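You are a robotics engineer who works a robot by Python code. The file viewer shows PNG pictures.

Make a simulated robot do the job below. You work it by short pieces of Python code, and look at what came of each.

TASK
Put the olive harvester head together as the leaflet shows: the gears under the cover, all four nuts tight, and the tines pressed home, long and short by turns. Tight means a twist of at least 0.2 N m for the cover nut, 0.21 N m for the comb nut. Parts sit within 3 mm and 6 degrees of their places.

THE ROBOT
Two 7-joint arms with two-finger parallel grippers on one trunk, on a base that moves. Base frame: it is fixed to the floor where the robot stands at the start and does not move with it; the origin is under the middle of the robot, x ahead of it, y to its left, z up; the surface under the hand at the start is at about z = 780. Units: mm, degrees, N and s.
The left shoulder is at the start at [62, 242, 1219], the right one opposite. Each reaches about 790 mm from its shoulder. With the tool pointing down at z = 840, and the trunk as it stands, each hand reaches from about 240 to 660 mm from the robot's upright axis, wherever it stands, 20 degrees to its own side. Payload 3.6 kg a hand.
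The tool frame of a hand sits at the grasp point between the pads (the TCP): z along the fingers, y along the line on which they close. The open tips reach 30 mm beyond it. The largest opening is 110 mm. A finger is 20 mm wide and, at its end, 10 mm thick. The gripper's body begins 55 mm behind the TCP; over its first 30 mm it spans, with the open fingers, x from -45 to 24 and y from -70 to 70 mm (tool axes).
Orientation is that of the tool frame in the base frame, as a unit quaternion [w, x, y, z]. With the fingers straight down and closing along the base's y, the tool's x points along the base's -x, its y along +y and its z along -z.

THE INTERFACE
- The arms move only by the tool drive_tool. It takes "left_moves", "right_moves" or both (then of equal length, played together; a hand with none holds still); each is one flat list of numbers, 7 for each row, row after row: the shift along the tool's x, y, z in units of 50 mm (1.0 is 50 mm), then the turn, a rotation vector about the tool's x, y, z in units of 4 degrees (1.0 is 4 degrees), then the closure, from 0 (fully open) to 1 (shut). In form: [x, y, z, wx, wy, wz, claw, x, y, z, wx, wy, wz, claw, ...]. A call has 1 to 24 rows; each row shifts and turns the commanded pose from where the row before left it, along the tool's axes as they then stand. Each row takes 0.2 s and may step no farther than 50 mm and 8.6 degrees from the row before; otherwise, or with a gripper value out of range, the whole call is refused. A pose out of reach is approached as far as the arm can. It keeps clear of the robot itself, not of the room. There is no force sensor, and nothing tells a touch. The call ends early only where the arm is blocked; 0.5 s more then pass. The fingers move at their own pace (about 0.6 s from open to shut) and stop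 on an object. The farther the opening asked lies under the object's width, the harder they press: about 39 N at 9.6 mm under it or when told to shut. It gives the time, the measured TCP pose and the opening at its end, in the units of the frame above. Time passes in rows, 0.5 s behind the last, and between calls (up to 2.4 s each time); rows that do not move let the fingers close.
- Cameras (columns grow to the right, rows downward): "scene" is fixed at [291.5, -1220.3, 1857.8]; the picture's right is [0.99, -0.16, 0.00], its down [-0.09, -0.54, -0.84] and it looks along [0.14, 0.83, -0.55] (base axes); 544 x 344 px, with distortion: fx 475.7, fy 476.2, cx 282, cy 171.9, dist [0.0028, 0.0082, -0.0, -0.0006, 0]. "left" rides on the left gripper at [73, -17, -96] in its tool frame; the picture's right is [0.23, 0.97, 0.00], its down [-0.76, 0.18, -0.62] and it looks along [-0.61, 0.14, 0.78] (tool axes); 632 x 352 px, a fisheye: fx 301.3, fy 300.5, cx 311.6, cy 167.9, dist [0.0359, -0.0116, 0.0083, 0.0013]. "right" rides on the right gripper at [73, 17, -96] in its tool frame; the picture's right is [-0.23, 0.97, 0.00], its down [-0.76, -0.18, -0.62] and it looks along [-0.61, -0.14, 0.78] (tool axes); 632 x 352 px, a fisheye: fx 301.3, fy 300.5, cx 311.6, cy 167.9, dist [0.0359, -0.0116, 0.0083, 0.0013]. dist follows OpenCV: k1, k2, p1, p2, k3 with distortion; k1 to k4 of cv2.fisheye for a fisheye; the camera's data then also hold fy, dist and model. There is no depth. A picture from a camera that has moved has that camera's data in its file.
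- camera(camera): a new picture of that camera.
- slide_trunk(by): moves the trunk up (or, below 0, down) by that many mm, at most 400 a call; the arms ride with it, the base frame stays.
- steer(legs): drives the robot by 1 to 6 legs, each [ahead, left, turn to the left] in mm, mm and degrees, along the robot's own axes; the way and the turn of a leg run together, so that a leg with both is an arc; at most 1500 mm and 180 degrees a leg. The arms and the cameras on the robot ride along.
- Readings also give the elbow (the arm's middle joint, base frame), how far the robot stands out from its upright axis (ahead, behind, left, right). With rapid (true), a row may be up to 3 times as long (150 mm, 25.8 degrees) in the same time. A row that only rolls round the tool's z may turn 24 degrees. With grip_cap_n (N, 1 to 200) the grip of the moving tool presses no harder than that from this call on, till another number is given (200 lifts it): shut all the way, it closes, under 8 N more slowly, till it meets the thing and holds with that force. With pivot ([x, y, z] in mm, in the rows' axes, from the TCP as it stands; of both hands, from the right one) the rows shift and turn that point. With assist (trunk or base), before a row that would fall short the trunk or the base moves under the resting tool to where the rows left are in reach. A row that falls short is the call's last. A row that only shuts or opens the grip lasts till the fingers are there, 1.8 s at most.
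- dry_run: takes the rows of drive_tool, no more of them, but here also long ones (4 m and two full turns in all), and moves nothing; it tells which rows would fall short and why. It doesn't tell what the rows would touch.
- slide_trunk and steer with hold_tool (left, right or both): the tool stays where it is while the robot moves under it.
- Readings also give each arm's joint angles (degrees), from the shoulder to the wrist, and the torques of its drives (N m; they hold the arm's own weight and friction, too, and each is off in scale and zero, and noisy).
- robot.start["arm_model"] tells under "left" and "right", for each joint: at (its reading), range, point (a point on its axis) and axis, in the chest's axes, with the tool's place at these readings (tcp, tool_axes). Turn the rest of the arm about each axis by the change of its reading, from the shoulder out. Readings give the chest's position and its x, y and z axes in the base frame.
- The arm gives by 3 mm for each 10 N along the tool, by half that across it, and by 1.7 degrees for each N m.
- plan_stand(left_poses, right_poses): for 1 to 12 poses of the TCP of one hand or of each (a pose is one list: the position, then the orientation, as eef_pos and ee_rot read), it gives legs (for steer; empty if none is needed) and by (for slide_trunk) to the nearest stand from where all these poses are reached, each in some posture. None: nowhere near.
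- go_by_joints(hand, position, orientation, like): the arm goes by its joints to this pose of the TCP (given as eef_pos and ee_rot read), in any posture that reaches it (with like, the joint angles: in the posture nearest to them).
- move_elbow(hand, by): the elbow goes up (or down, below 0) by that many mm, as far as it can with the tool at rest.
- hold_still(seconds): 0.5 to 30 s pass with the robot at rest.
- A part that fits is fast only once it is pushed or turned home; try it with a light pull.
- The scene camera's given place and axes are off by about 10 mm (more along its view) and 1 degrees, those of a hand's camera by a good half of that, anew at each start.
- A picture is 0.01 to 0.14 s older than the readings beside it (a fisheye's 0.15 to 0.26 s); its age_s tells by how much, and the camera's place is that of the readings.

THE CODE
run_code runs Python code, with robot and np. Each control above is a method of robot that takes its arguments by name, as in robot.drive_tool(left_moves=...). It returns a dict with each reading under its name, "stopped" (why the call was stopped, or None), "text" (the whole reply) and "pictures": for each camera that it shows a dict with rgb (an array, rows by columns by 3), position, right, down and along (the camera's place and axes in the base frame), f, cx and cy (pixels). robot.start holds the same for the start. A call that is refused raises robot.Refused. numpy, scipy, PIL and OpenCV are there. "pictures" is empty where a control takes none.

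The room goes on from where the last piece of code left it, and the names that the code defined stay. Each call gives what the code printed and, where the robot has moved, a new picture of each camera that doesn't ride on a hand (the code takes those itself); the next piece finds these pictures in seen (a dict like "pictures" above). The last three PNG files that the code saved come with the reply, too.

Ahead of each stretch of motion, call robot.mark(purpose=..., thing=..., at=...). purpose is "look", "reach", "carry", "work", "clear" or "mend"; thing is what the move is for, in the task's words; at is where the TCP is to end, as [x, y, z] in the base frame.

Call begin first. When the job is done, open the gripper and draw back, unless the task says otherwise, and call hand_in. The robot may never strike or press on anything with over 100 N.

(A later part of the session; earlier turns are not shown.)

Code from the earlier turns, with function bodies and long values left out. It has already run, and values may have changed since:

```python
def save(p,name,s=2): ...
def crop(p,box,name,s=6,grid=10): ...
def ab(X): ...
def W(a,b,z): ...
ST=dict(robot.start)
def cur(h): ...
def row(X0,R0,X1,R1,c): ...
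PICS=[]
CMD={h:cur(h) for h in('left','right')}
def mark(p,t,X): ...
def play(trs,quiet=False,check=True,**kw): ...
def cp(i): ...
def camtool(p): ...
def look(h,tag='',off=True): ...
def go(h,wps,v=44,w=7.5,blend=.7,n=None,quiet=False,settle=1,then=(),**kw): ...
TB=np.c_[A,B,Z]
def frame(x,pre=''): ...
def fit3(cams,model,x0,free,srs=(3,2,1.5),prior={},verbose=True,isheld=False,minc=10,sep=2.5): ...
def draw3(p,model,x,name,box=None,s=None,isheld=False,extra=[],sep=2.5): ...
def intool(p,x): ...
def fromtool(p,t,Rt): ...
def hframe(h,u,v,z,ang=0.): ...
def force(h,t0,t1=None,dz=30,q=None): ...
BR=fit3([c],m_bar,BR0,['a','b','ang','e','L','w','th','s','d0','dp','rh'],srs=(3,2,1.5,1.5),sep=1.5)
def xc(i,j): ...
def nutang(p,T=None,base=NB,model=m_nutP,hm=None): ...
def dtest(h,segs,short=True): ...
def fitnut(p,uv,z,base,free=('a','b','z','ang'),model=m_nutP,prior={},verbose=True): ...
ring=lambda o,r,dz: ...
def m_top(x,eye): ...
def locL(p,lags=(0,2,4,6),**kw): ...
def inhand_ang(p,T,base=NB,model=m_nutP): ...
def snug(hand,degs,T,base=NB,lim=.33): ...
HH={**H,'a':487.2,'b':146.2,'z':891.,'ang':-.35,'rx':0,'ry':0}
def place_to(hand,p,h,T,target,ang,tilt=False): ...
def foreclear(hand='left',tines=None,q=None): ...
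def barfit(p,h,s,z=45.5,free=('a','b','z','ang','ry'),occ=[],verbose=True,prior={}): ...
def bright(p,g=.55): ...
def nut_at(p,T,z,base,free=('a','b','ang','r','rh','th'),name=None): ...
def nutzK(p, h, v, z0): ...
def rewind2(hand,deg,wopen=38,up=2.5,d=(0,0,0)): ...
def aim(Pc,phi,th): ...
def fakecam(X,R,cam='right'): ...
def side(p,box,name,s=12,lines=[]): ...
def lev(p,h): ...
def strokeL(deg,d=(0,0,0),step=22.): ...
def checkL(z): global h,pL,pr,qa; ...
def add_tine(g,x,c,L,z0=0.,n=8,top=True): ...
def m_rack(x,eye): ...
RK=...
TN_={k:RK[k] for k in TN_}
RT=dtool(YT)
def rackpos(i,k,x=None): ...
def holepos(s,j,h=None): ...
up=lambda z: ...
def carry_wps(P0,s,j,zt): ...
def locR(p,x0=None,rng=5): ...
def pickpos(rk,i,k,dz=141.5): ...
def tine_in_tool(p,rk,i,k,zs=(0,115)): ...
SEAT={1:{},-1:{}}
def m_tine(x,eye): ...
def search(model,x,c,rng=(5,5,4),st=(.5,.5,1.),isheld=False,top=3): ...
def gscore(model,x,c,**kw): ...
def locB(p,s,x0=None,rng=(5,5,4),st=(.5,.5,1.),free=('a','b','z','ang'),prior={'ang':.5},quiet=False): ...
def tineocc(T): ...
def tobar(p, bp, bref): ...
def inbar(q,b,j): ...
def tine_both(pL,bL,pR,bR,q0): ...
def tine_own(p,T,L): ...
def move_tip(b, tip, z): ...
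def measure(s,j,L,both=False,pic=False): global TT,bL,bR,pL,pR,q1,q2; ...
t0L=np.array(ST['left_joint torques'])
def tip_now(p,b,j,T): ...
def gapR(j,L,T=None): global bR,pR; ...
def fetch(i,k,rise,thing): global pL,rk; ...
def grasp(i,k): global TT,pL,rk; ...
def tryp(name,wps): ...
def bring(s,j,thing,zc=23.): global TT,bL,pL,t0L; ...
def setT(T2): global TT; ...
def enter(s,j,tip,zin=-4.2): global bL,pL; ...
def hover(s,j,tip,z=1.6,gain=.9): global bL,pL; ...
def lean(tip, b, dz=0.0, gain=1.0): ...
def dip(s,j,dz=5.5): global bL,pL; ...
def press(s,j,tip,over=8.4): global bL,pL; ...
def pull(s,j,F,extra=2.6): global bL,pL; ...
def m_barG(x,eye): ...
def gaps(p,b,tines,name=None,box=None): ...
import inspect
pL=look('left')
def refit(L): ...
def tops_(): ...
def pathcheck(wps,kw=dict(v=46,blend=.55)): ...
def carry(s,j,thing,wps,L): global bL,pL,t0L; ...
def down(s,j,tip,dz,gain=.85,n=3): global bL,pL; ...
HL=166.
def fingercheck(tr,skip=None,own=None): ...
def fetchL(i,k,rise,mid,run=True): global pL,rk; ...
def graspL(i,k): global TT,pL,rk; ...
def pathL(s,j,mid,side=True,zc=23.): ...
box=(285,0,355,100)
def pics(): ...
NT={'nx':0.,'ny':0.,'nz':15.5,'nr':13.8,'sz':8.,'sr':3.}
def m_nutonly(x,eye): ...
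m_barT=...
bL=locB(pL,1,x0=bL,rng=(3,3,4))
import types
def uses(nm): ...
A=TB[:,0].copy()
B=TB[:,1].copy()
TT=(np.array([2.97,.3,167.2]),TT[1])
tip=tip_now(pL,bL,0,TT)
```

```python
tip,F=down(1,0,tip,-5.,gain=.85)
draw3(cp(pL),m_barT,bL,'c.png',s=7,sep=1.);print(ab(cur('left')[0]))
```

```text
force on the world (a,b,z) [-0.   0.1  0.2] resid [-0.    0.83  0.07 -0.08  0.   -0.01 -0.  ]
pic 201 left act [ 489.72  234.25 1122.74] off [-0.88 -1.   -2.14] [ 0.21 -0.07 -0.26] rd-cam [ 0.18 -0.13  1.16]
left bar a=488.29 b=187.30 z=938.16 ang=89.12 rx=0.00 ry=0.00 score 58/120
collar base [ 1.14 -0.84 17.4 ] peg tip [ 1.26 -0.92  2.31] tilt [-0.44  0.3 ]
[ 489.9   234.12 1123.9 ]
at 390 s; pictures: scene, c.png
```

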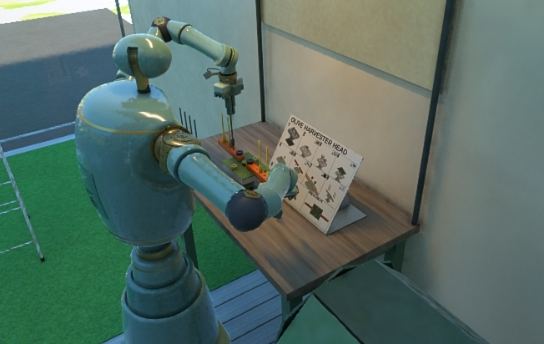

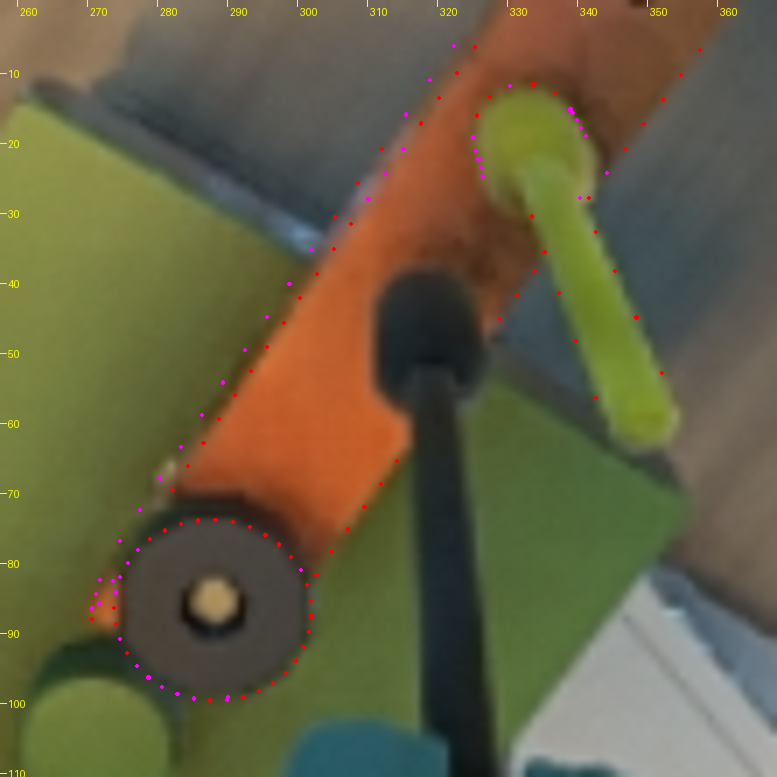

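```python
tip,F=down(1,0,tip,-.7,gain=.9,n=2);print(ab(cur('left')[0]))
```

```text
force on the world (a,b,z) [-0.3  0.  -0.8] resid [-0.63 -0.33  0.36 -0.21  0.   -0.01 -0.08]
pic 202 left act [ 489.8   233.8  1124.31] off [-0.37 -0.87  0.14] [ 0.02 -0.01 -0.25] rd-cam [-0.06  0.94 -0.71]
left bar a=487.63 b=186.83 z=941.99 ang=89.23 rx=0.00 ry=0.00 score 48/120
collar base [ 0.11 -1.12 15.13] peg tip [ 0.13 -1.15  0.03] tilt [-0.08  0.12]
[ 489.74  234.74 1123.6 ]
at 391 s; pictures: scene
```

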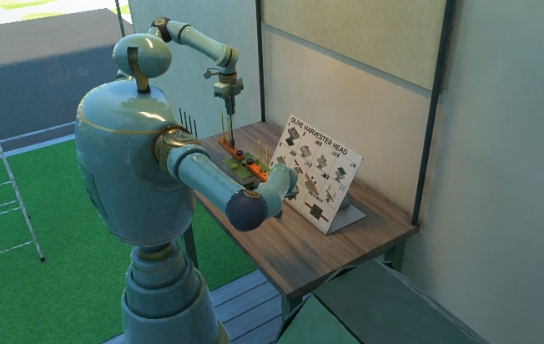

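```python
ZB={1:937.3,-1:None};ANG={1:89.08,-1:None}
def locB2(p,s,x0,rdz,quiet=False):
    c=cp(p);z0=ZB[s]-(rdz-camtool(p)[0][2]);x={**x0,'z':z0,'ang':ANG[s],'tines':dict(SEAT[s])};best=None
    for y in search(m_barT,x,c,(4,4,0),(.5,.5,1.)):
        y=fit3([c],m_barT,{**y,'z':z0,'ang':ANG[s]},['a','b','z','ang'],srs=(2,1.5,1.2),sep=1.2,prior={'ang':.2,'z':.45},verbose=False);sc=gscore(m_barT,y,c)
        if best is None or sc[0]>best[0][0]:best=(sc,y)
    y=best[1]
    if not quiet:print(p['cam'],'bar',' '.join(f'{k}={y[k]:.2f}' for k in('a','b','z','ang')),'z0 %.2f'%z0,'score %.0f/%d'%best[0])
    return y
for pid,rz in((200,1127.6),(201,1123.9),(202,1123.6)):
    b_=locB2(PICS[pid],1,bL,rz);tip=tip_now(PICS[pid],b_,0,TT)
bL=b_;draw3(cp(pL),m_barT,bL,'c.png',s=8,sep=1.2)
```

```text
left bar a=488.67 b=187.48 z=940.49 ang=89.16 z0 939.52 score 60/122
collar base [-1.65  1.87 22.12] peg tip [-1.68  1.84  7.02] tilt [0.12 0.12]
left bar a=488.26 b=187.32 z=938.18 ang=89.10 z0 936.14 score 58/120
collar base [ 1.13 -0.85 17.38] peg tip [ 1.24 -0.93  2.28] tilt [-0.44  0.3 ]
left bar a=488.18 b=185.10 z=938.14 ang=89.23 z0 938.01 score 49/119
collar base [ 1.83 -0.54 18.98] peg tip [ 1.85 -0.58  3.88] tilt [-0.08  0.12]
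at 391 s; pictures: c.png
```

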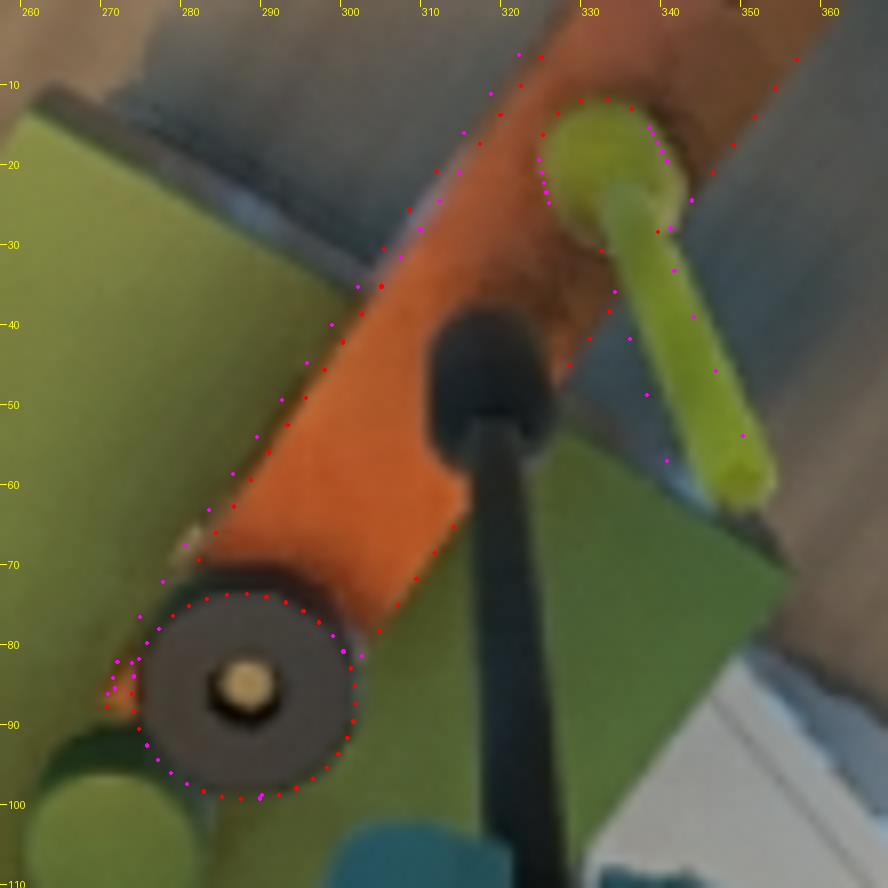

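```python
def down(s,j,tip,dz,gain=.85,n=3):
    global pL,bL
    X1,R1=lean(tip,bL,dz,gain=gain)
    go('left',[(X1,R1)],n=n,settle=1,quiet=True)
    F=force('left',t0L,dz=TT[0][2]+10);pL=look('left');bL=locB2(pL,s,bL,cur('left')[0][2]);return tip_now(pL,bL,j,TT),F
tip,F=down(1,0,np.array([1.7,-.65,3.7]),-2.,gain=.7,n=2);print(ab(cur('left')[0]))
draw3(cp(pL),m_barT,bL,'c.png',s=8,sep=1.2)
```

```text
force on the world (a,b,z) [ 0.2 -0.1 -0.9] resid [-0.72  0.67  0.32 -0.55  0.01 -0.02 -0.03]
pic 203 left act [ 490.5   234.85 1121.06] off [ 0.57  0.77 -1.11] [ 0.2  -0.03 -0.26] rd-cam [-0.75 -1.54 -0.06]
left bar a=489.01 b=188.05 z=938.28 ang=89.09 z0 937.36 score 55/119
collar base [-0.09 -0.15 15.58] peg tip [-0.07 -0.16  0.48] tilt [-0.07  0.06]
[ 489.75  233.31 1121.  ]
at 392 s; pictures: scene, c.png
```

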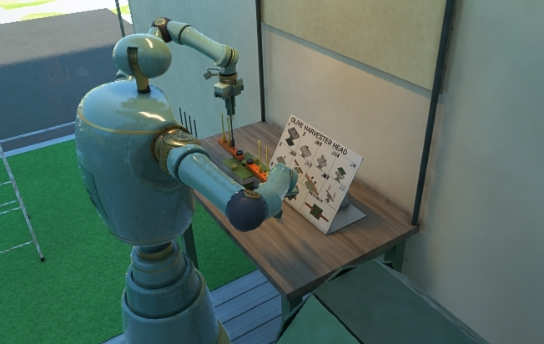

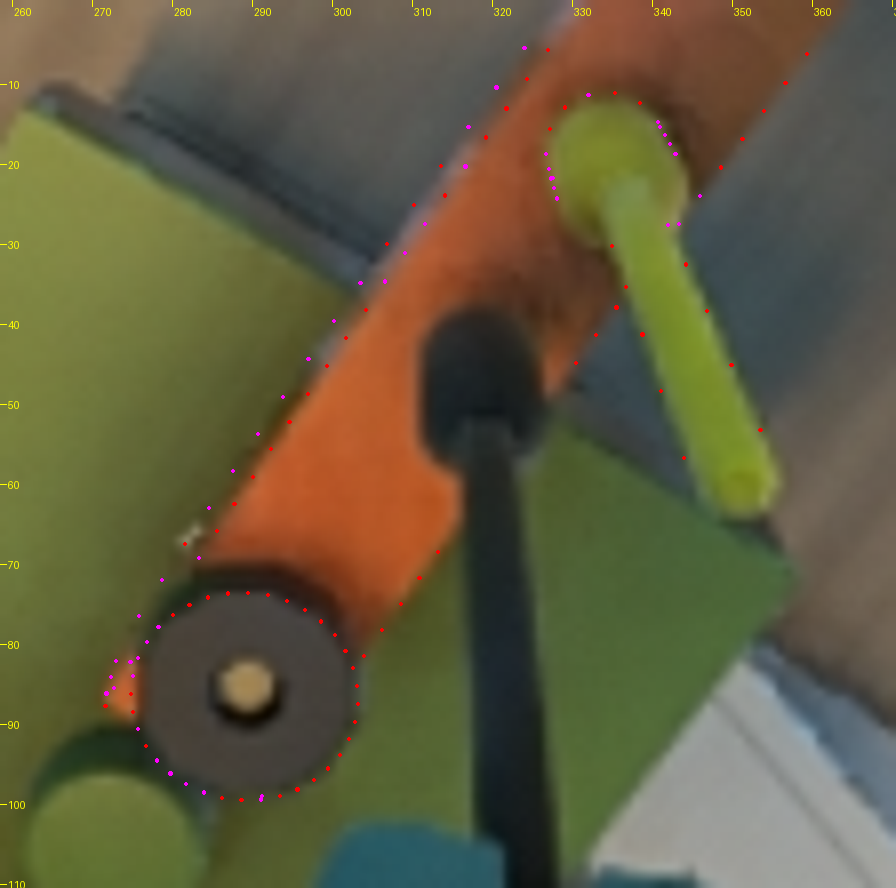

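```python
def meas(s,j):
    global pL,bL
    F=force('left',t0L,dz=TT[0][2]+10);pL=look('left');bL=locB2(pL,s,bL,cur('left')[0][2]);print('read',ab(cur('left')[0]));return tip_now(pL,bL,j,TT),F
def dip(s,j,dz=5.5):
    go('left',[(CMD['left'][0]-up(dz),CMD['left'][1])],n=2,settle=1,quiet=True);return meas(s,j)
def press(s,j,tip,over=8.4):
    c=tip[2]+TN_['lp'];X,R=CMD['left'];go('left',[(X-up(c+over),R,None,6.5)],settle=1,quiet=True);return meas(s,j)
def pull(s,j,F,extra=2.6):
    X,R=CMD['left'];go('left',[(X+up(-F[2]*.45+extra),R)],n=3,settle=1,quiet=True);return meas(s,j)
mark('work','long tine',holepos(1,0)-RT@TT[0])
tip,F=dip(1,0,5.)
if tip[2]<-2.3 and abs(F[2])<4.5:
    tip,F=press(1,0,tip,over=9.2)
draw3(cp(pL),m_barT,bL,'c.png',s=8,sep=1.2)
```

```text
force on the world (a,b,z) [ 0.6  0.5 -1.3] resid [-0.37 -0.47  0.33  0.06 -0.   -0.   -0.01]
pic 204 left act [ 490.84  234.47 1116.69] off [ 0.91  0.39 -0.49] [ 0.03  0.22 -0.24] rd-cam [ 0.4  -1.5   0.41]
left bar a=488.08 b=187.82 z=939.53 ang=89.31 z0 936.89 score 49/118
read [ 491.24  232.96 1117.1 ]
collar base [-0.73 -0.9   9.97] peg tip [-0.76 -0.86 -5.13] tilt [ 0.1  -0.18]
force on the world (a,b,z) [  0.   -0.6 -21.2] resid [ 0.08  0.7  -0.44 -0.59  0.02 -0.   -0.01]
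pic 205 left act [ 490.38  232.34 1104.86] off [ 0.45 -1.74  6.86] [ 0.31 -0.19 -0.19] rd-cam [-0.24  1.35 -0.56]
left bar a=489.21 b=186.28 z=938.91 ang=89.20 z0 937.86 score 52/118
read [ 490.14  233.68 1104.3 ]
collar base [-0.52 -0.42 -1.24] peg tip [ -0.47  -0.48 -16.33] tilt [-0.18  0.22]
at 394 s; pictures: scene, c.png
```

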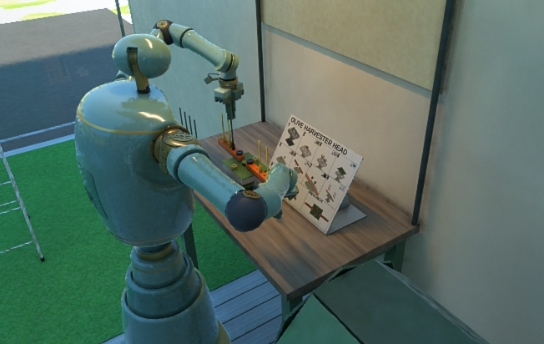

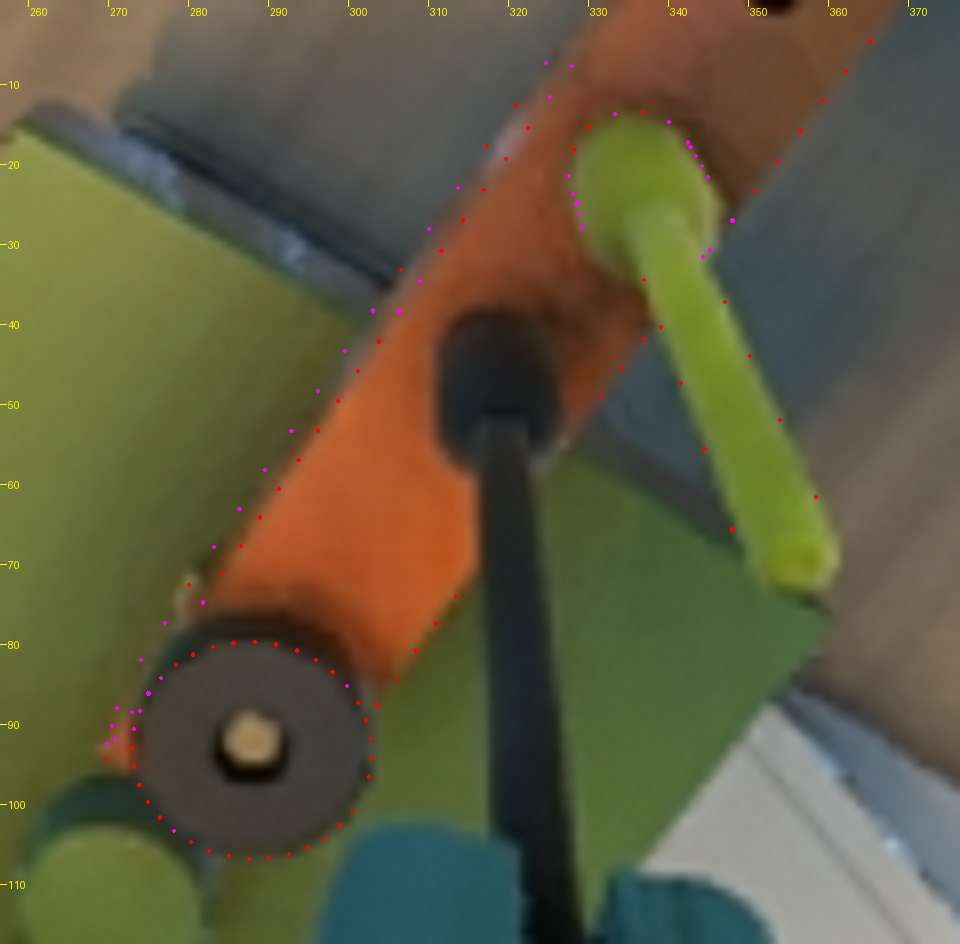

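```python
tip,F=pull(1,0,F,extra=3.)
SEAT[1][0]=TN_['Ll']
fetchL(0,0,84,[(455,290,1185),(410,380,1120)],run=False)
```

```text
force on the world (a,b,z) [-0.1  0.5  8.2] resid [-0.43  0.65  0.47 -0.07 -0.   -0.01  0.02]
pic 206 left act [ 491.08  234.49 1104.94] off [ 1.15  0.42 -5.59] [ 0.08  0.18 -0.23] rd-cam [-0.47 -0.25 -0.34]
left bar a=488.79 b=187.80 z=939.19 ang=89.13 z0 937.64 score 51/118
read [ 490.61  234.24 1104.6 ]
collar base [-0.52 -0.37 -1.45] peg tip [ -0.53  -0.33 -16.55] tilt [ 0.04 -0.15]
clearance fingers, palm (12, 37) ok 14
at 395 s; pictures: scene
```

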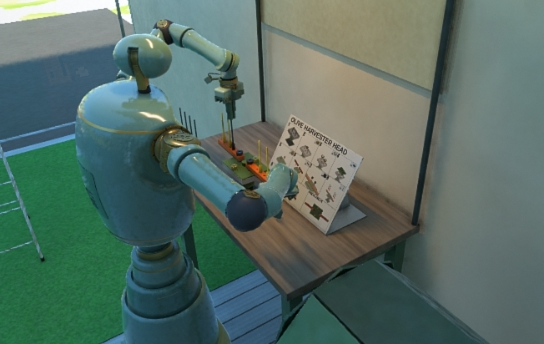

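```python
fetchL(0,0,80,[(455,290,1180),(410,380,1115)])
save(pL,'a.png',2)
```

```text
clearance fingers, palm (9, 37) ok 14
left t 397.8 ab [383.72 422.41 969.9 ] yaw -70.3 err [ 2.36 -0.09 -3.2 ] [ 0.09  0.24 -0.3 ] w 21.5 
   q [-48.6, 99.7, 39.7, 140.4, 107.7, -90.1, 15.7] tq [6.57, 4.42, 5.22, 0.75, -0.02, -0.18, -0.09] elb [ 215.68  647.13 1238.3 ] chest z 1217.9
   roll room [[190.0, -160.0]]
pic 207 left act [383.57 422.33 970.98] off [ 2.22 -0.18 -2.12] [-0.01  0.18 -0.3 ] rd-cam [ 0.15  0.08 -1.08]
rack a=382.28 b=421.86 z=800.49 ang=-0.24 rx=-0.09 ry=0.02 inl 91 122
collar base in tool [ -0.15  -0.85 170.5 ] rod at the pads [ 0.2  -1.2  14.49]
at 398 s; pictures: scene, a.png
```

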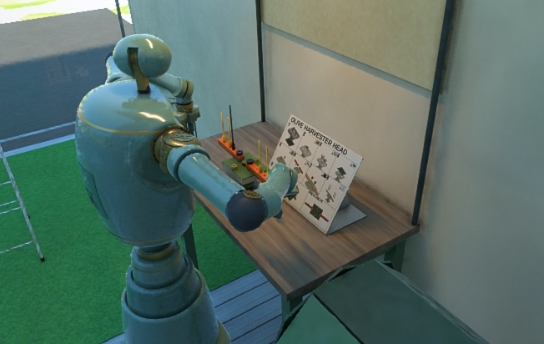

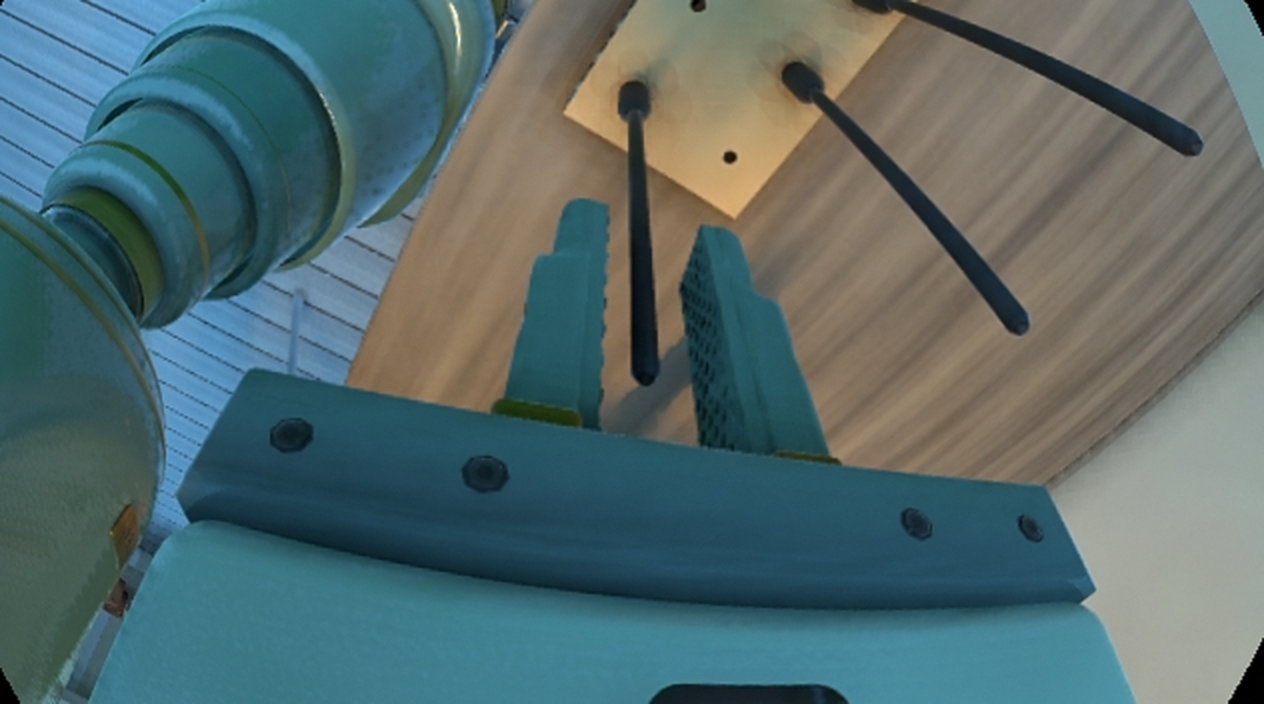

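```python
def refit(L):
    c=cp(pL);q0={**TN_,**fromtool(c,*TT),'L':min(L,TT[0][2]-20)}
    y=fit3([c],m_tine,q0,['a','b','rc','rr'],srs=(1.5,1.2),sep=0,isheld=True,verbose=False,prior={'rc':.2,'rr':.2});T2=intool(c,y);print('refit',T2[0],'rc %.2f'%y['rc'],'TT',TT[0]);return T2
def carry(s,j,thing,wps,L):
    global pL,bL,t0L
    tr,res=pathcheck(wps);print(res);assert min(res[:2])>7 and res[3]=='ok'
    mark('carry',thing,holepos(s,j)-RT@TT[0]);play({'left':tr});t0L=np.array(ST['left_joint torques'])
    pL=look('left');o=ab(hframe(HH,0,40*s,45.2)[0]);bL=locB2(pL,s,{**BR,'a':o[0],'b':o[1],'rx':0.,'ry':0.},cur('left')[0][2]);refit(L);return tip_now(pL,bL,j,TT)
graspL(0,0);setT(refit(140))
tip=carry(1,2,'long tine',pathL(1,2,[(386,415,1060),(412,375,1130)]),140)
pics()
```

```text
left t 399.1 ab [381.83 422.61 966.2 ] yaw -69.8 err [ 2.32  0.77 -2.41] [ 0.14  0.02 -0.09] w 4.2 
   q [-48.8, 99.5, 39.3, 140.9, 106.3, -89.7, 16.7] tq [6.08, 5.45, 5.31, 0.14, -0.04, -0.22, -0.14] elb [ 216.77  647.84 1234.5 ] chest z 1217.9
   roll room [[190.0, -160.0]]
pic 208 left act [381.62 420.41 969.45] off [ 2.1  -1.43  0.84] [ 0.09 -0.04 -0.08] rd-cam [ 0.22  2.2  -3.25]
rack a=381.74 b=420.99 z=801.46 ang=-0.26 rx=-0.06 ry=0.17 inl 85 110
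collar base in tool [  0.44  -0.41 167.99] rod at the pads [ 0.5   0.75 12.  ]
refit [  0.16   0.25 167.59] rc 6.99 TT [  0.44  -0.41 167.59]
(12, 28, 32, 'ok', 12)
left t 401.6 ab [ 490.53  288.56 1129.4 ] yaw -70.3 err [ 0.73 -0.67 -0.89] [ 0.15 -0.33 -0.3 ] w 4.5 
   q [-40.5, 138.5, 57.6, 116.5, 144.1, -90.8, 19.9] tq [10.97, 1.41, 5.66, -2.54, -0.09, -0.09, -0.12] elb [ 338.82  529.58 1373.9 ] chest z 1219.9
   roll room [[210.0, -160.0]]
pic 209 left act [ 490.69  288.25 1129.85] off [ 0.89 -0.99 -0.44] [ 0.12 -0.24 -0.29] rd-cam [-0.16  0.31 -0.45]
left bar a=488.48 b=186.63 z=938.59 ang=89.07 z0 937.75 score 86/198
refit [  0.17   0.43 167.59] rc 6.79 TT [  0.3   -0.08 167.59]
collar base [ 0.26 -1.08 23.67] peg tip [ 0.29 -1.15  8.57] tilt [-0.12  0.24]
at 402 s; pictures: scene, a.png, b.png
```

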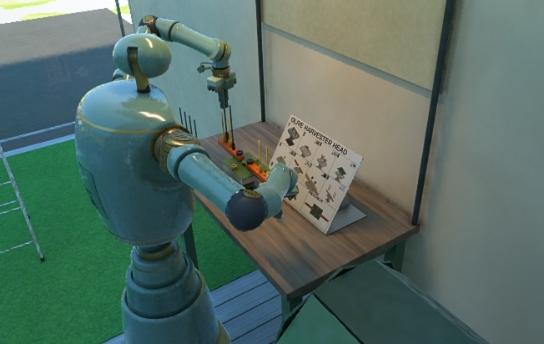

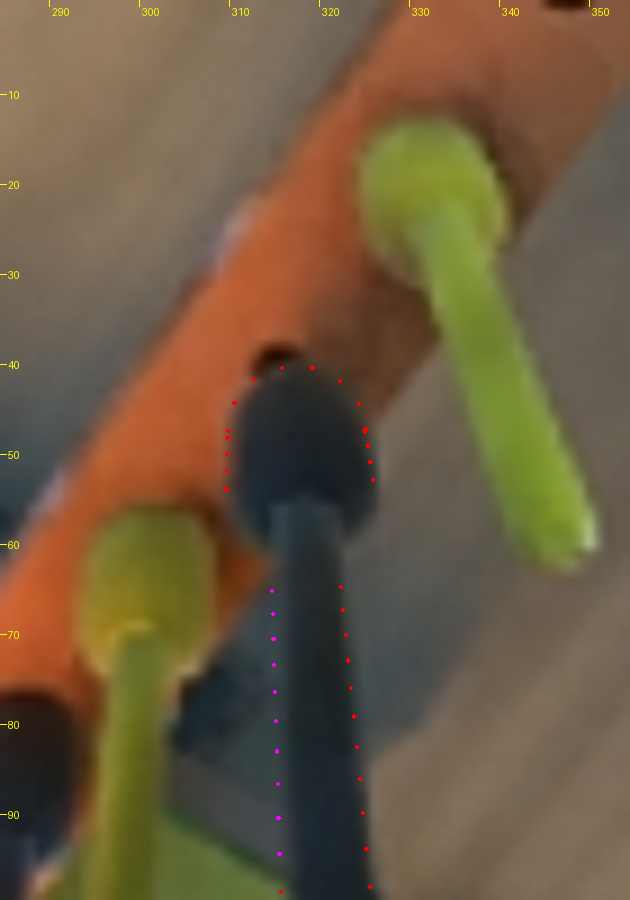

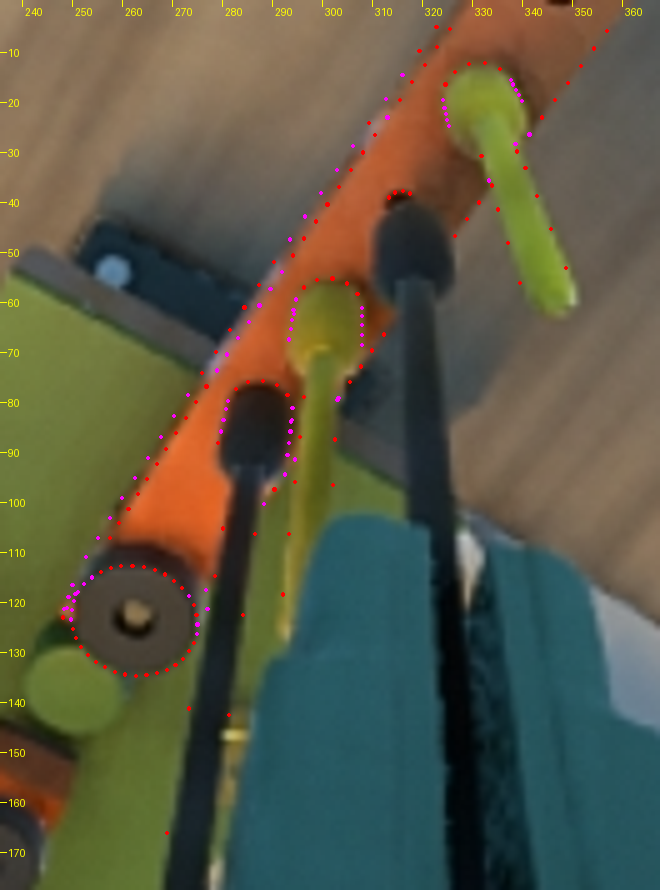

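```python
TT=(np.array([.2,.35,167.4]),TT[1]);tip=tip_now(pL,bL,2,TT)
tip,F=down(1,2,tip,-7.,gain=.8);print(ab(cur('left')[0]))
```

```text
collar base [ 0.31 -1.52 23.86] peg tip [ 0.34 -1.58  8.76] tilt [-0.12  0.24]
force on the world (a,b,z) [-0.1  0.1  0.7] resid [-0.11  1.23  0.15 -0.08  0.   -0.01 -0.03]
pic 210 left act [ 489.91  288.31 1124.76] off [ 0.76 -0.79  1.47] [ 0.17 -0.49 -0.3 ] rd-cam [ 0.15 -0.53 -1.26]
left bar a=488.00 b=187.59 z=940.10 ang=89.00 z0 938.56 score 89/193
collar base [-0.56 -1.26 17.25] peg tip [-0.52 -1.33  2.15] tilt [-0.13  0.29]
[ 490.07  287.78 1123.5 ]
at 403 s; pictures: scene
```

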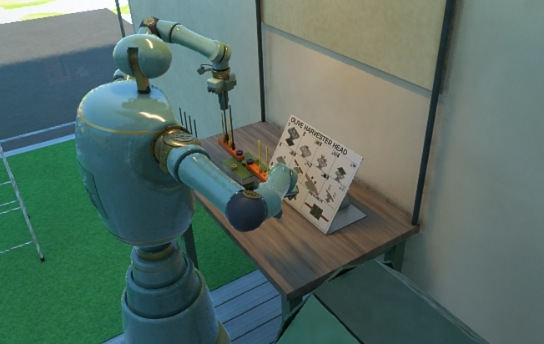

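```python
tip,F=down(1,2,np.array([-.3,-1.25,3.]),-2.,gain=.9,n=2);print(ab(cur('left')[0]))
```

```text
force on the world (a,b,z) [-0.1 -0.  -0.3] resid [ 0.08  0.39 -0.15 -0.12  0.   -0.   -0.  ]
pic 211 left act [ 488.35  287.41 1120.86] off [-0.24 -1.85 -0.44] [-0.08 -0.06 -0.26] rd-cam [ 1.27  0.36 -0.46]
left bar a=487.92 b=186.89 z=938.93 ang=89.09 z0 937.76 score 82/189
collar base [-1.4   1.79 14.52] peg tip [-1.42  1.87 -0.58] tilt [ 0.08 -0.3 ]
[ 489.62  287.77 1120.4 ]
at 403 s; pictures: scene
```

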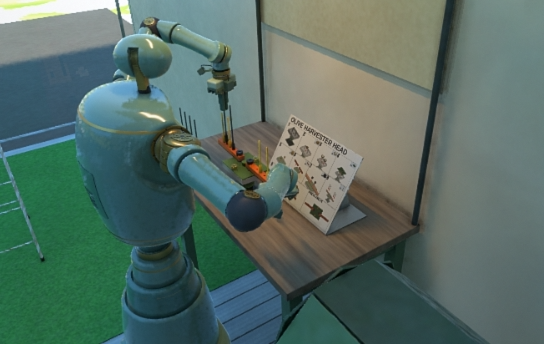

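```python
mark('work','long tine',holepos(1,2)-RT@TT[0])
tip,F=down(1,2,np.array([-1.2,1.9,.3]),-1.8,gain=.9,n=2);print(ab(cur('left')[0]))
```

```text
force on the world (a,b,z) [ 0.4  0.6 -1. ] resid [ 0.37  1.07 -0.23  0.03 -0.    0.   -0.03]
pic 212 left act [ 489.11  286.86 1121.25] off [-0.36 -2.94  1.76] [ 0.2   0.25 -0.27] rd-cam [-0.16 -0.32 -1.05]
left bar a=487.72 b=186.75 z=938.93 ang=88.86 z0 938.35 score 80/191
collar base [-0.54  1.41 14.93] peg tip [-0.44  1.5  -0.17] tilt [-0.36 -0.36]
[ 488.95  286.54 1120.2 ]
at 404 s; pictures: scene
```

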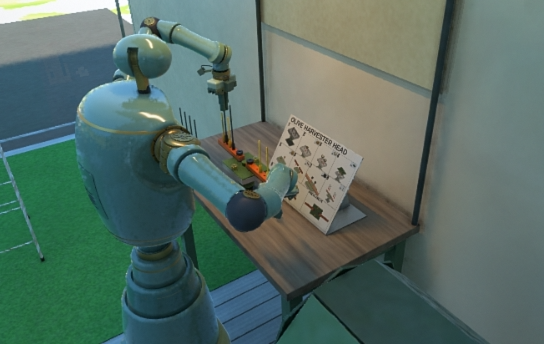

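```python
tip,F=down(1,2,np.array([-.35,1.5,0]),-1.2,gain=1.,n=2);print(ab(cur('left')[0]))
```

```text
force on the world (a,b,z) [0.8 0.8 0.5] resid [ 0.04  0.61  0.15  0.15 -0.   -0.    0.  ]
pic 213 left act [ 489.66  288.57 1117.16] off [-0.57 -1.38 -1.14] [-0.25 -0.03 -0.23] rd-cam [ 1.33 -0.22  0.84]
left bar a=487.76 b=186.77 z=937.42 ang=89.04 z0 936.46 score 82/196
collar base [ 0.03 -0.92 12.35] peg tip [ 0.02 -0.97 -2.75] tilt [0.04 0.16]
[ 490.99  288.35 1118.  ]
at 405 s; pictures: scene
```

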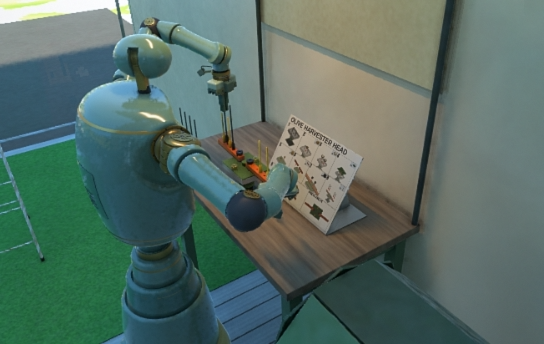

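```python
tip,F=press(1,2,np.array([0,0,-2.2]),over=9.2)
crop(pL,box,'a.png',s=9,grid=0)
```

```text
force on the world (a,b,z) [  0.3   0.5 -20.3] resid [ 0.46  0.44 -0.74 -0.42  0.01  0.01 -0.09]
pic 214 left act [ 488.24  286.9  1106.36] off [-1.99 -3.05 10.17] [-0.11 -0.4  -0.3 ] rd-cam [-0.73  2.04 -1.56]
left bar a=487.58 b=185.78 z=939.89 ang=89.01 z0 938.86 score 74/191
read [ 487.52  288.95 1104.8 ]
collar base [-0.23 -0.7  -0.91] peg tip [ -0.2   -0.84 -16.01] tilt [-0.11  0.53]
at 406 s; pictures: scene, a.png
```

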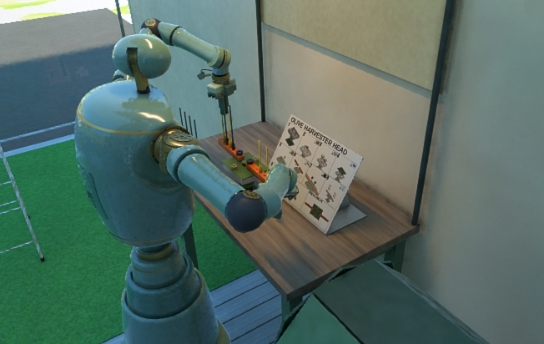

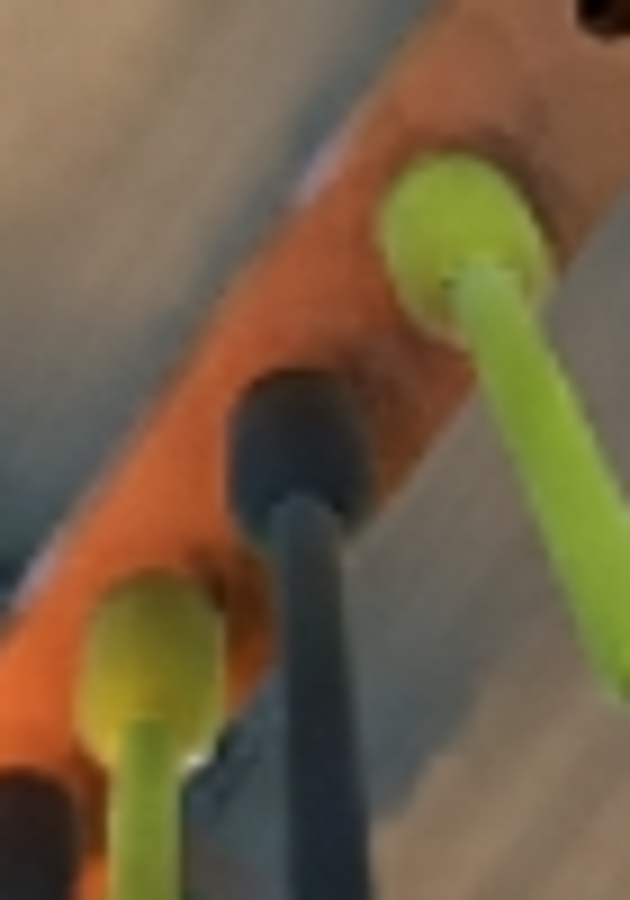

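```python
tip,F=pull(1,2,F,extra=4.)
SEAT[1][2]=TN_['Ll']
fetchL(1,1,80,[(462,350,1178),(442,430,1110)],run=False)
```

```text
force on the world (a,b,z) [0.4 2.  9.8] resid [-0.47  0.53  0.34 -0.21  0.   -0.01 -0.09]
pic 215 left act [ 489.65  288.58 1106.52] off [-0.58 -1.37 -2.78] [-0.39  0.24 -0.22] rd-cam [ 1.53  0.45 -1.02]
left bar a=487.11 b=186.83 z=939.63 ang=88.95 z0 938.32 score 74/191
read [ 491.19  289.03 1105.5 ]
collar base [-0.43 -0.63 -0.5 ] peg tip [ -0.48  -0.6  -15.6 ] tilt [ 0.18 -0.11]
clearance fingers, palm (10, 36) ok 13
at 407 s; pictures: scene
```

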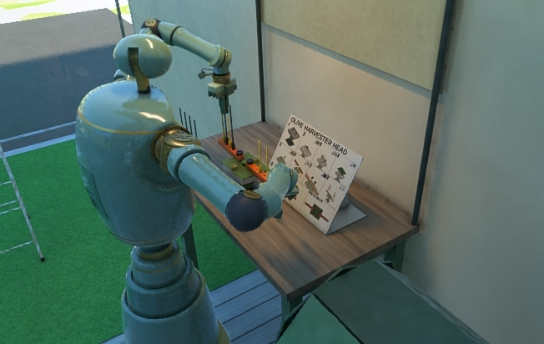

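```python
def combo(i,k,mid,cmid,s,j,rise=80):
    X,R=CMD['left'];P=pickpos(RK,i,k,HL);Xe=holepos(s,j)+up(HL+25);xe=ab(Xe)
    w1=[(X+up(rise),RT)]+[(W(*m),RT) for m in mid]+[(P+up(100),RT),(P,RT)]
    w2=[(P+up(30),RT)]+[(W(*m),RT) for m in cmid]+[(W(450,xe[1]+12,xe[2]+15),RT),(Xe,RT),(Xe-up(34),RT)]
    X0,R0=CMD['left'];rows=[]
    for X1,R1 in w1+w2: rows+=row(X0,R0,X1,R1,1.);X0,R0=X1,R1
    tx=robot.dry_run(left_moves=[float(v) for v in rows])['text']
    return 'ok' if 'every row' in tx else 'n1=%d '%len(w1)+tx[28:130]
for k in(4,3,2,1):
    b_=422.7+50*k
    for nm,mid in{'direct':[(462,350,1178),(440,b_-50,1100)],'in':[(440,350,1178),(385,min(b_-60,480),1100)],'in2':[(420,350,1170),(350,min(b_-40,520),1080)]}.items():
        for nc,cm in{'row0':[(400,b_-5,1010),(398,430,1050),(420,330,1140),(445,200,1155)],'up':[(437,b_-5,1175),(445,380,1180),(447,200,1160)]}.items():
            print(k,nm,nc,combo(1,k,mid,cm,-1,4))
```

```text
4 direct row0 n1=5 row 11, 12, 13 (row 11: joint 2 at its end (1 is at the shoulder); short by 237.0 mm and 1.0 degrees; 
4 direct up n1=5 row 10, 11, 12 (row 10: joint 2 at its end (1 is at the shoulder); short by 237.0 mm and 0.0 degrees; 
4 in row0 n1=5 row 10, 11, 12, 13 (row 10: joint 2 at its end (1 is at the shoulder); short by 3.0 mm and 0.0 degrees
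4 in up n1=5 row 10, 11, 12 (row 10: joint 2 at its end (1 is at the shoulder); short by 236.0 mm and 1.0 degrees; 
4 in2 row0 ok
4 in2 up n1=5 row 10, 11, 12 (row 10: joint 2 at its end (1 is at the shoulder); short by 236.0 mm and 0.0 degrees; 
3 direct row0 n1=5 row 11, 12, 13 (row 11: joint 2 at its end (1 is at the shoulder); short by 236.0 mm and 0.0 degrees; 
3 direct up n1=5 row 9, 10, 11, 12 (row 9: joint 2 at its end (1 is at the shoulder); short by 3.0 mm and 0.0 degrees; 
3 in row0 n1=5 row 11, 12, 13 (row 11: joint 2 at its end (1 is at the shoulder); short by 237.0 mm and 0.0 degrees; 
3 in up n1=5 row 9, 10, 11, 12 (row 9: joint 2 at its end (1 is at the shoulder); short by 4.0 mm and 0.0 degrees; 
3 in2 row0 ok
3 in2 up n1=5 row 10, 11, 12 (row 10: joint 2 at its end (1 is at the shoulder); short by 237.0 mm and 0.0 degrees; 
2 direct row0 n1=5 row 10, 11, 12, 13 (row 10: joint 2 at its end (1 is at the shoulder); short by 4.0 mm and 0.0 degrees
2 direct up n1=5 row 10, 11, 12 (row 10: joint 2 at its end (1 is at the shoulder); short by 237.0 mm and 0.0 degrees; 
2 in row0 n1=5 row 10, 11, 12, 13 (row 10: joint 2 at its end (1 is at the shoulder); short by 4.0 mm and 0.0 degrees
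2 in up n1=5 row 10, 11, 12 (row 10: joint 2 at its end (1 is at the shoulder); short by 237.0 mm and 1.0 degrees; 
2 in2 row0 ok
2 in2 up ok
1 direct row0 n1=5 row 10, 11, 12, 13 (row 10: joint 2 at its end (1 is at the shoulder); short by 4.0 mm and 0.0 degrees
1 direct up n1=5 row 9, 10, 11, 12 (row 9: joint 2 at its end (1 is at the shoulder); short by 4.0 mm and 0.0 degrees; 
1 in row0 n1=5 row 10, 11, 12, 13 (row 10: joint 2 at its end (1 is at the shoulder); short by 4.0 mm and 0.0 degrees
1 in up n1=5 row 9, 10, 11, 12 (row 9: joint 2 at its end (1 is at the shoulder); short by 4.0 mm and 0.0 degrees; 
1 in2 row0 n1=5 row 3, 10, 11, 12, 13 (row 3: joint 4 at its end (1 is at the shoulder); short by 30.0 mm and 0.0 degr
1 in2 up n1=5 row 3, 9, 10, 11, 12 (row 3: joint 4 at its end (1 is at the shoulder); short by 30.0 mm and 0.0 degre
at 407 s; pictures: scene
```

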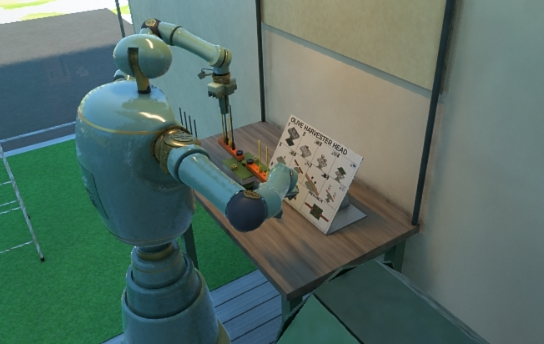

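```python
fetchL(1,1,80,[(462,350,1178),(442,430,1110)])
save(pL,'a.png',2)
```

```text
clearance fingers, palm (10, 36) ok 13
left t 410.0 ab [437.8  473.81 972.7 ] yaw -70.3 err [ 1.25  1.53 -0.4 ] [ 0.24 -0.09 -0.3 ] w 21.4 
   q [-44.6, 100.4, 37.6, 125.9, 112.5, -88.7, 0.2] tq [6.82, 5.93, 6.37, -0.02, -0.09, -0.1, -0.19] elb [ 217.94  648.95 1243.4 ] chest z 1215.3
   roll room [[170.0, -180.0]]
pic 216 left act [437.79 474.25 973.67] off [1.24 1.97 0.57] [ 0.22 -0.16 -0.26] rd-cam [ 0.01 -0.45 -0.97]
rack a=382.05 b=423.25 z=799.00 ang=-0.33 rx=0.00 ry=-0.04 inl 68 89
collar base in tool [ -1.55  -1.54 174.62] rod at the pads [-1.1  -1.06 18.62]
at 410 s; pictures: scene, a.png
```

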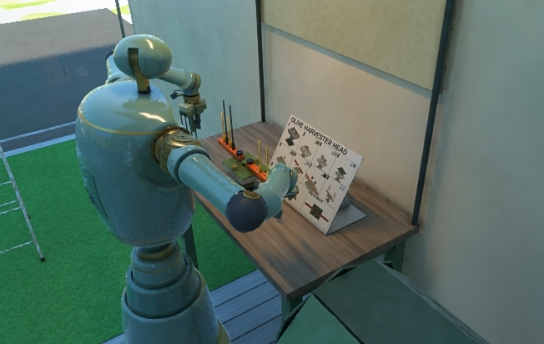

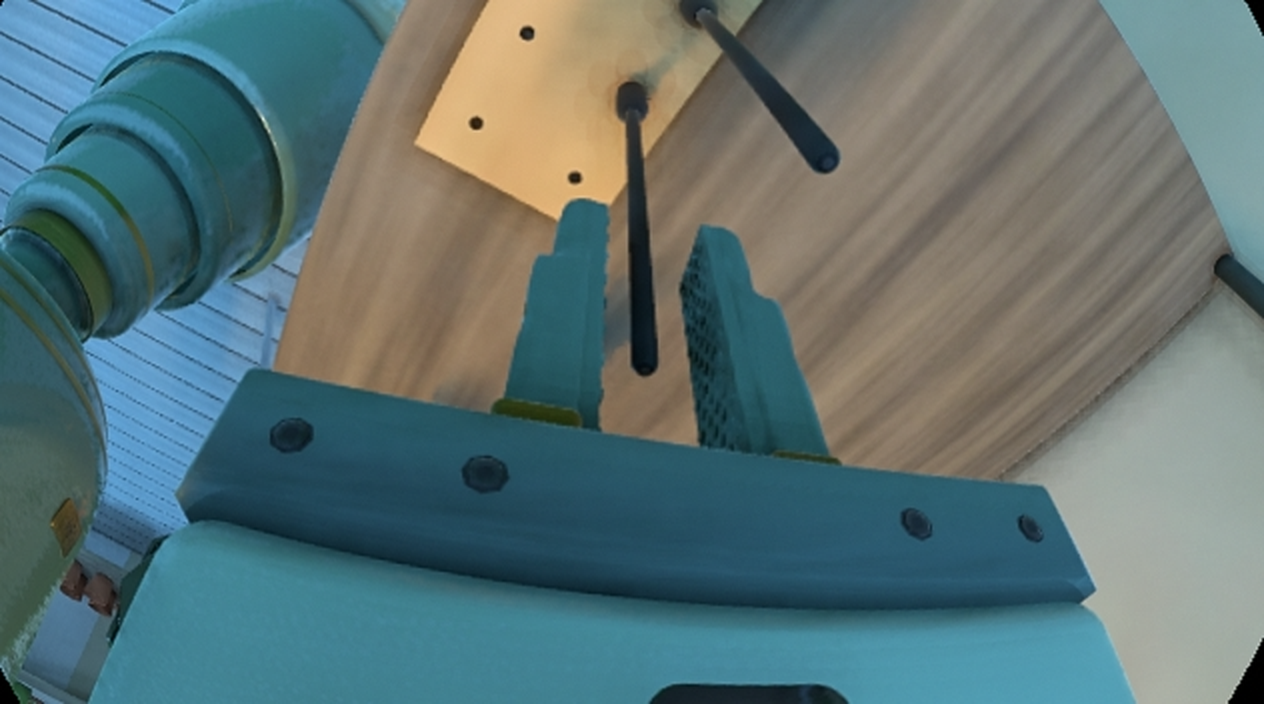

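```python
graspL(1,1);T2=refit(140)
if np.linalg.norm((T2[0]-TT[0])[:2])<1.: TT=(np.array([(T2[0][0]+TT[0][0])/2,T2[0][1],TT[0][2]]),TT[1])
w=pathL(1,4,[(439,462,1070),(462,405,1146)]);Xe=w[-1][0];w=w[:-3]+[(Xe+W(-5,15,10),RT,None,34),w[-1]]
tip=carry(1,4,'long tine',w,140)
pics()
```

```text
left t 411.1 ab [438.89 471.12 961.9 ] yaw -69.8 err [ 3.33  0.35 -2.58] [-0.02  0.1  -0.04] w 4.1 
   q [-46.2, 101.3, 36.9, 125.4, 111.0, -86.0, 0.0] tq [7.29, 5.3, 6.06, -0.1, -0.03, -0.13, -0.24] elb [ 220.36  643.89 1241.5 ] chest z 1215.3
   roll room [[170.0, -180.0]]
pic 217 left act [438.15 471.9  963.61] off [ 2.59  1.13 -0.87] [ 0.03  0.1  -0.16] rd-cam [ 0.74 -0.78 -1.71]
rack a=382.14 b=422.75 z=800.17 ang=-0.42 rx=-0.10 ry=0.27 inl 58 76
collar base in tool [  0.87   0.42 163.8 ] rod at the pads [0.65 0.38 7.79]
refit [  0.85   0.39 163.41] rc 6.87 TT [  0.87   0.42 163.4 ]
(11, 24, 28, 'ok', 12)
left t 413.6 ab [ 493.22  340.52 1125.3 ] yaw -70.3 err [ 3.17 -0.02 -0.8 ] [ 0.16 -0.17 -0.3 ] w 4.4 
   q [-37.9, 130.5, 53.5, 117.7, 142.9, -93.8, 14.9] tq [11.08, 3.08, 6.1, -2.55, -0.1, -0.12, -0.2] elb [ 311.1   565.94 1359.9 ] chest z 1218.2
   roll room [[200.0, -180.0]]
pic 218 left act [ 491.43  340.16 1126.81] off [ 1.37 -0.38  0.72] [ 0.18 -0.29 -0.27] rd-cam [ 1.8   0.36 -1.51]
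left bar a=489.06 b=187.54 z=938.96 ang=88.79 z0 938.81 score 95/234
refit [  0.89   0.37 163.39] rc 6.72 TT [  0.86   0.39 163.4 ]
collar base [ 0.11 -0.   24.46] peg tip [ 0.16 -0.08  9.36] tilt [-0.18  0.28]
at 414 s; pictures: scene, a.png, b.png
```

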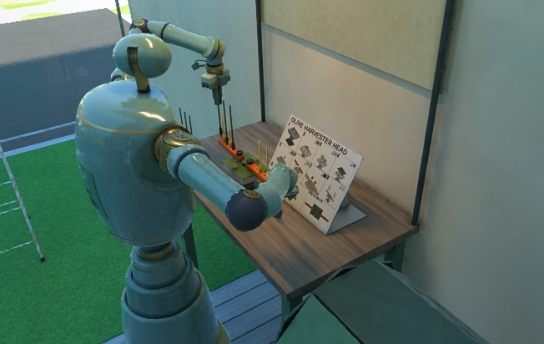

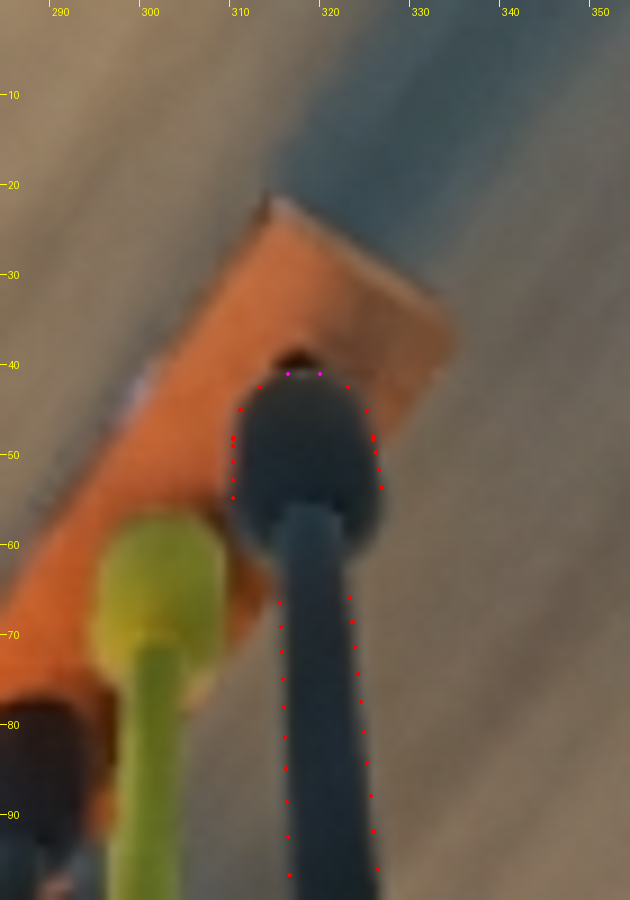

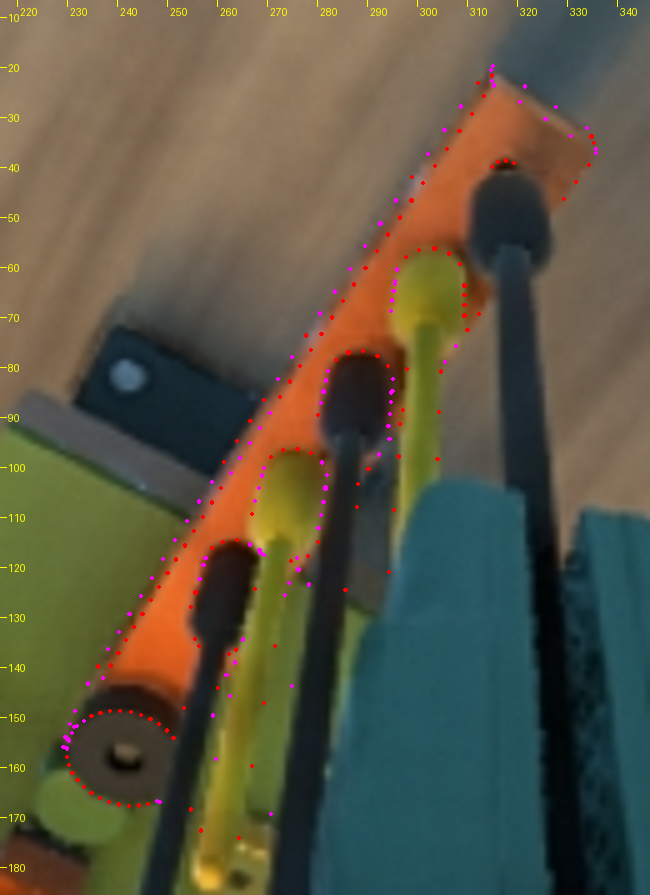

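```python
tip,F=down(1,4,tip,-8.,gain=.5);print(ab(cur('left')[0]))
```

```text
force on the world (a,b,z) [-0.1 -0.1 -0.7] resid [-0.41  0.9   0.22 -0.22  0.01 -0.01 -0.  ]
pic 219 left act [ 490.2   339.34 1118.73] off [ 0.17 -1.17  0.63] [ 0.19 -0.17 -0.25] rd-cam [ 1.16 -0.49 -0.63]
left bar a=488.03 b=187.36 z=938.74 ang=88.76 z0 937.93 score 82/229
collar base [-0.53  0.59 16.6 ] peg tip [-0.48  0.55  1.5 ] tilt [-0.18  0.16]
[ 491.36  338.85 1118.1 ]
at 415 s; pictures: scene
```

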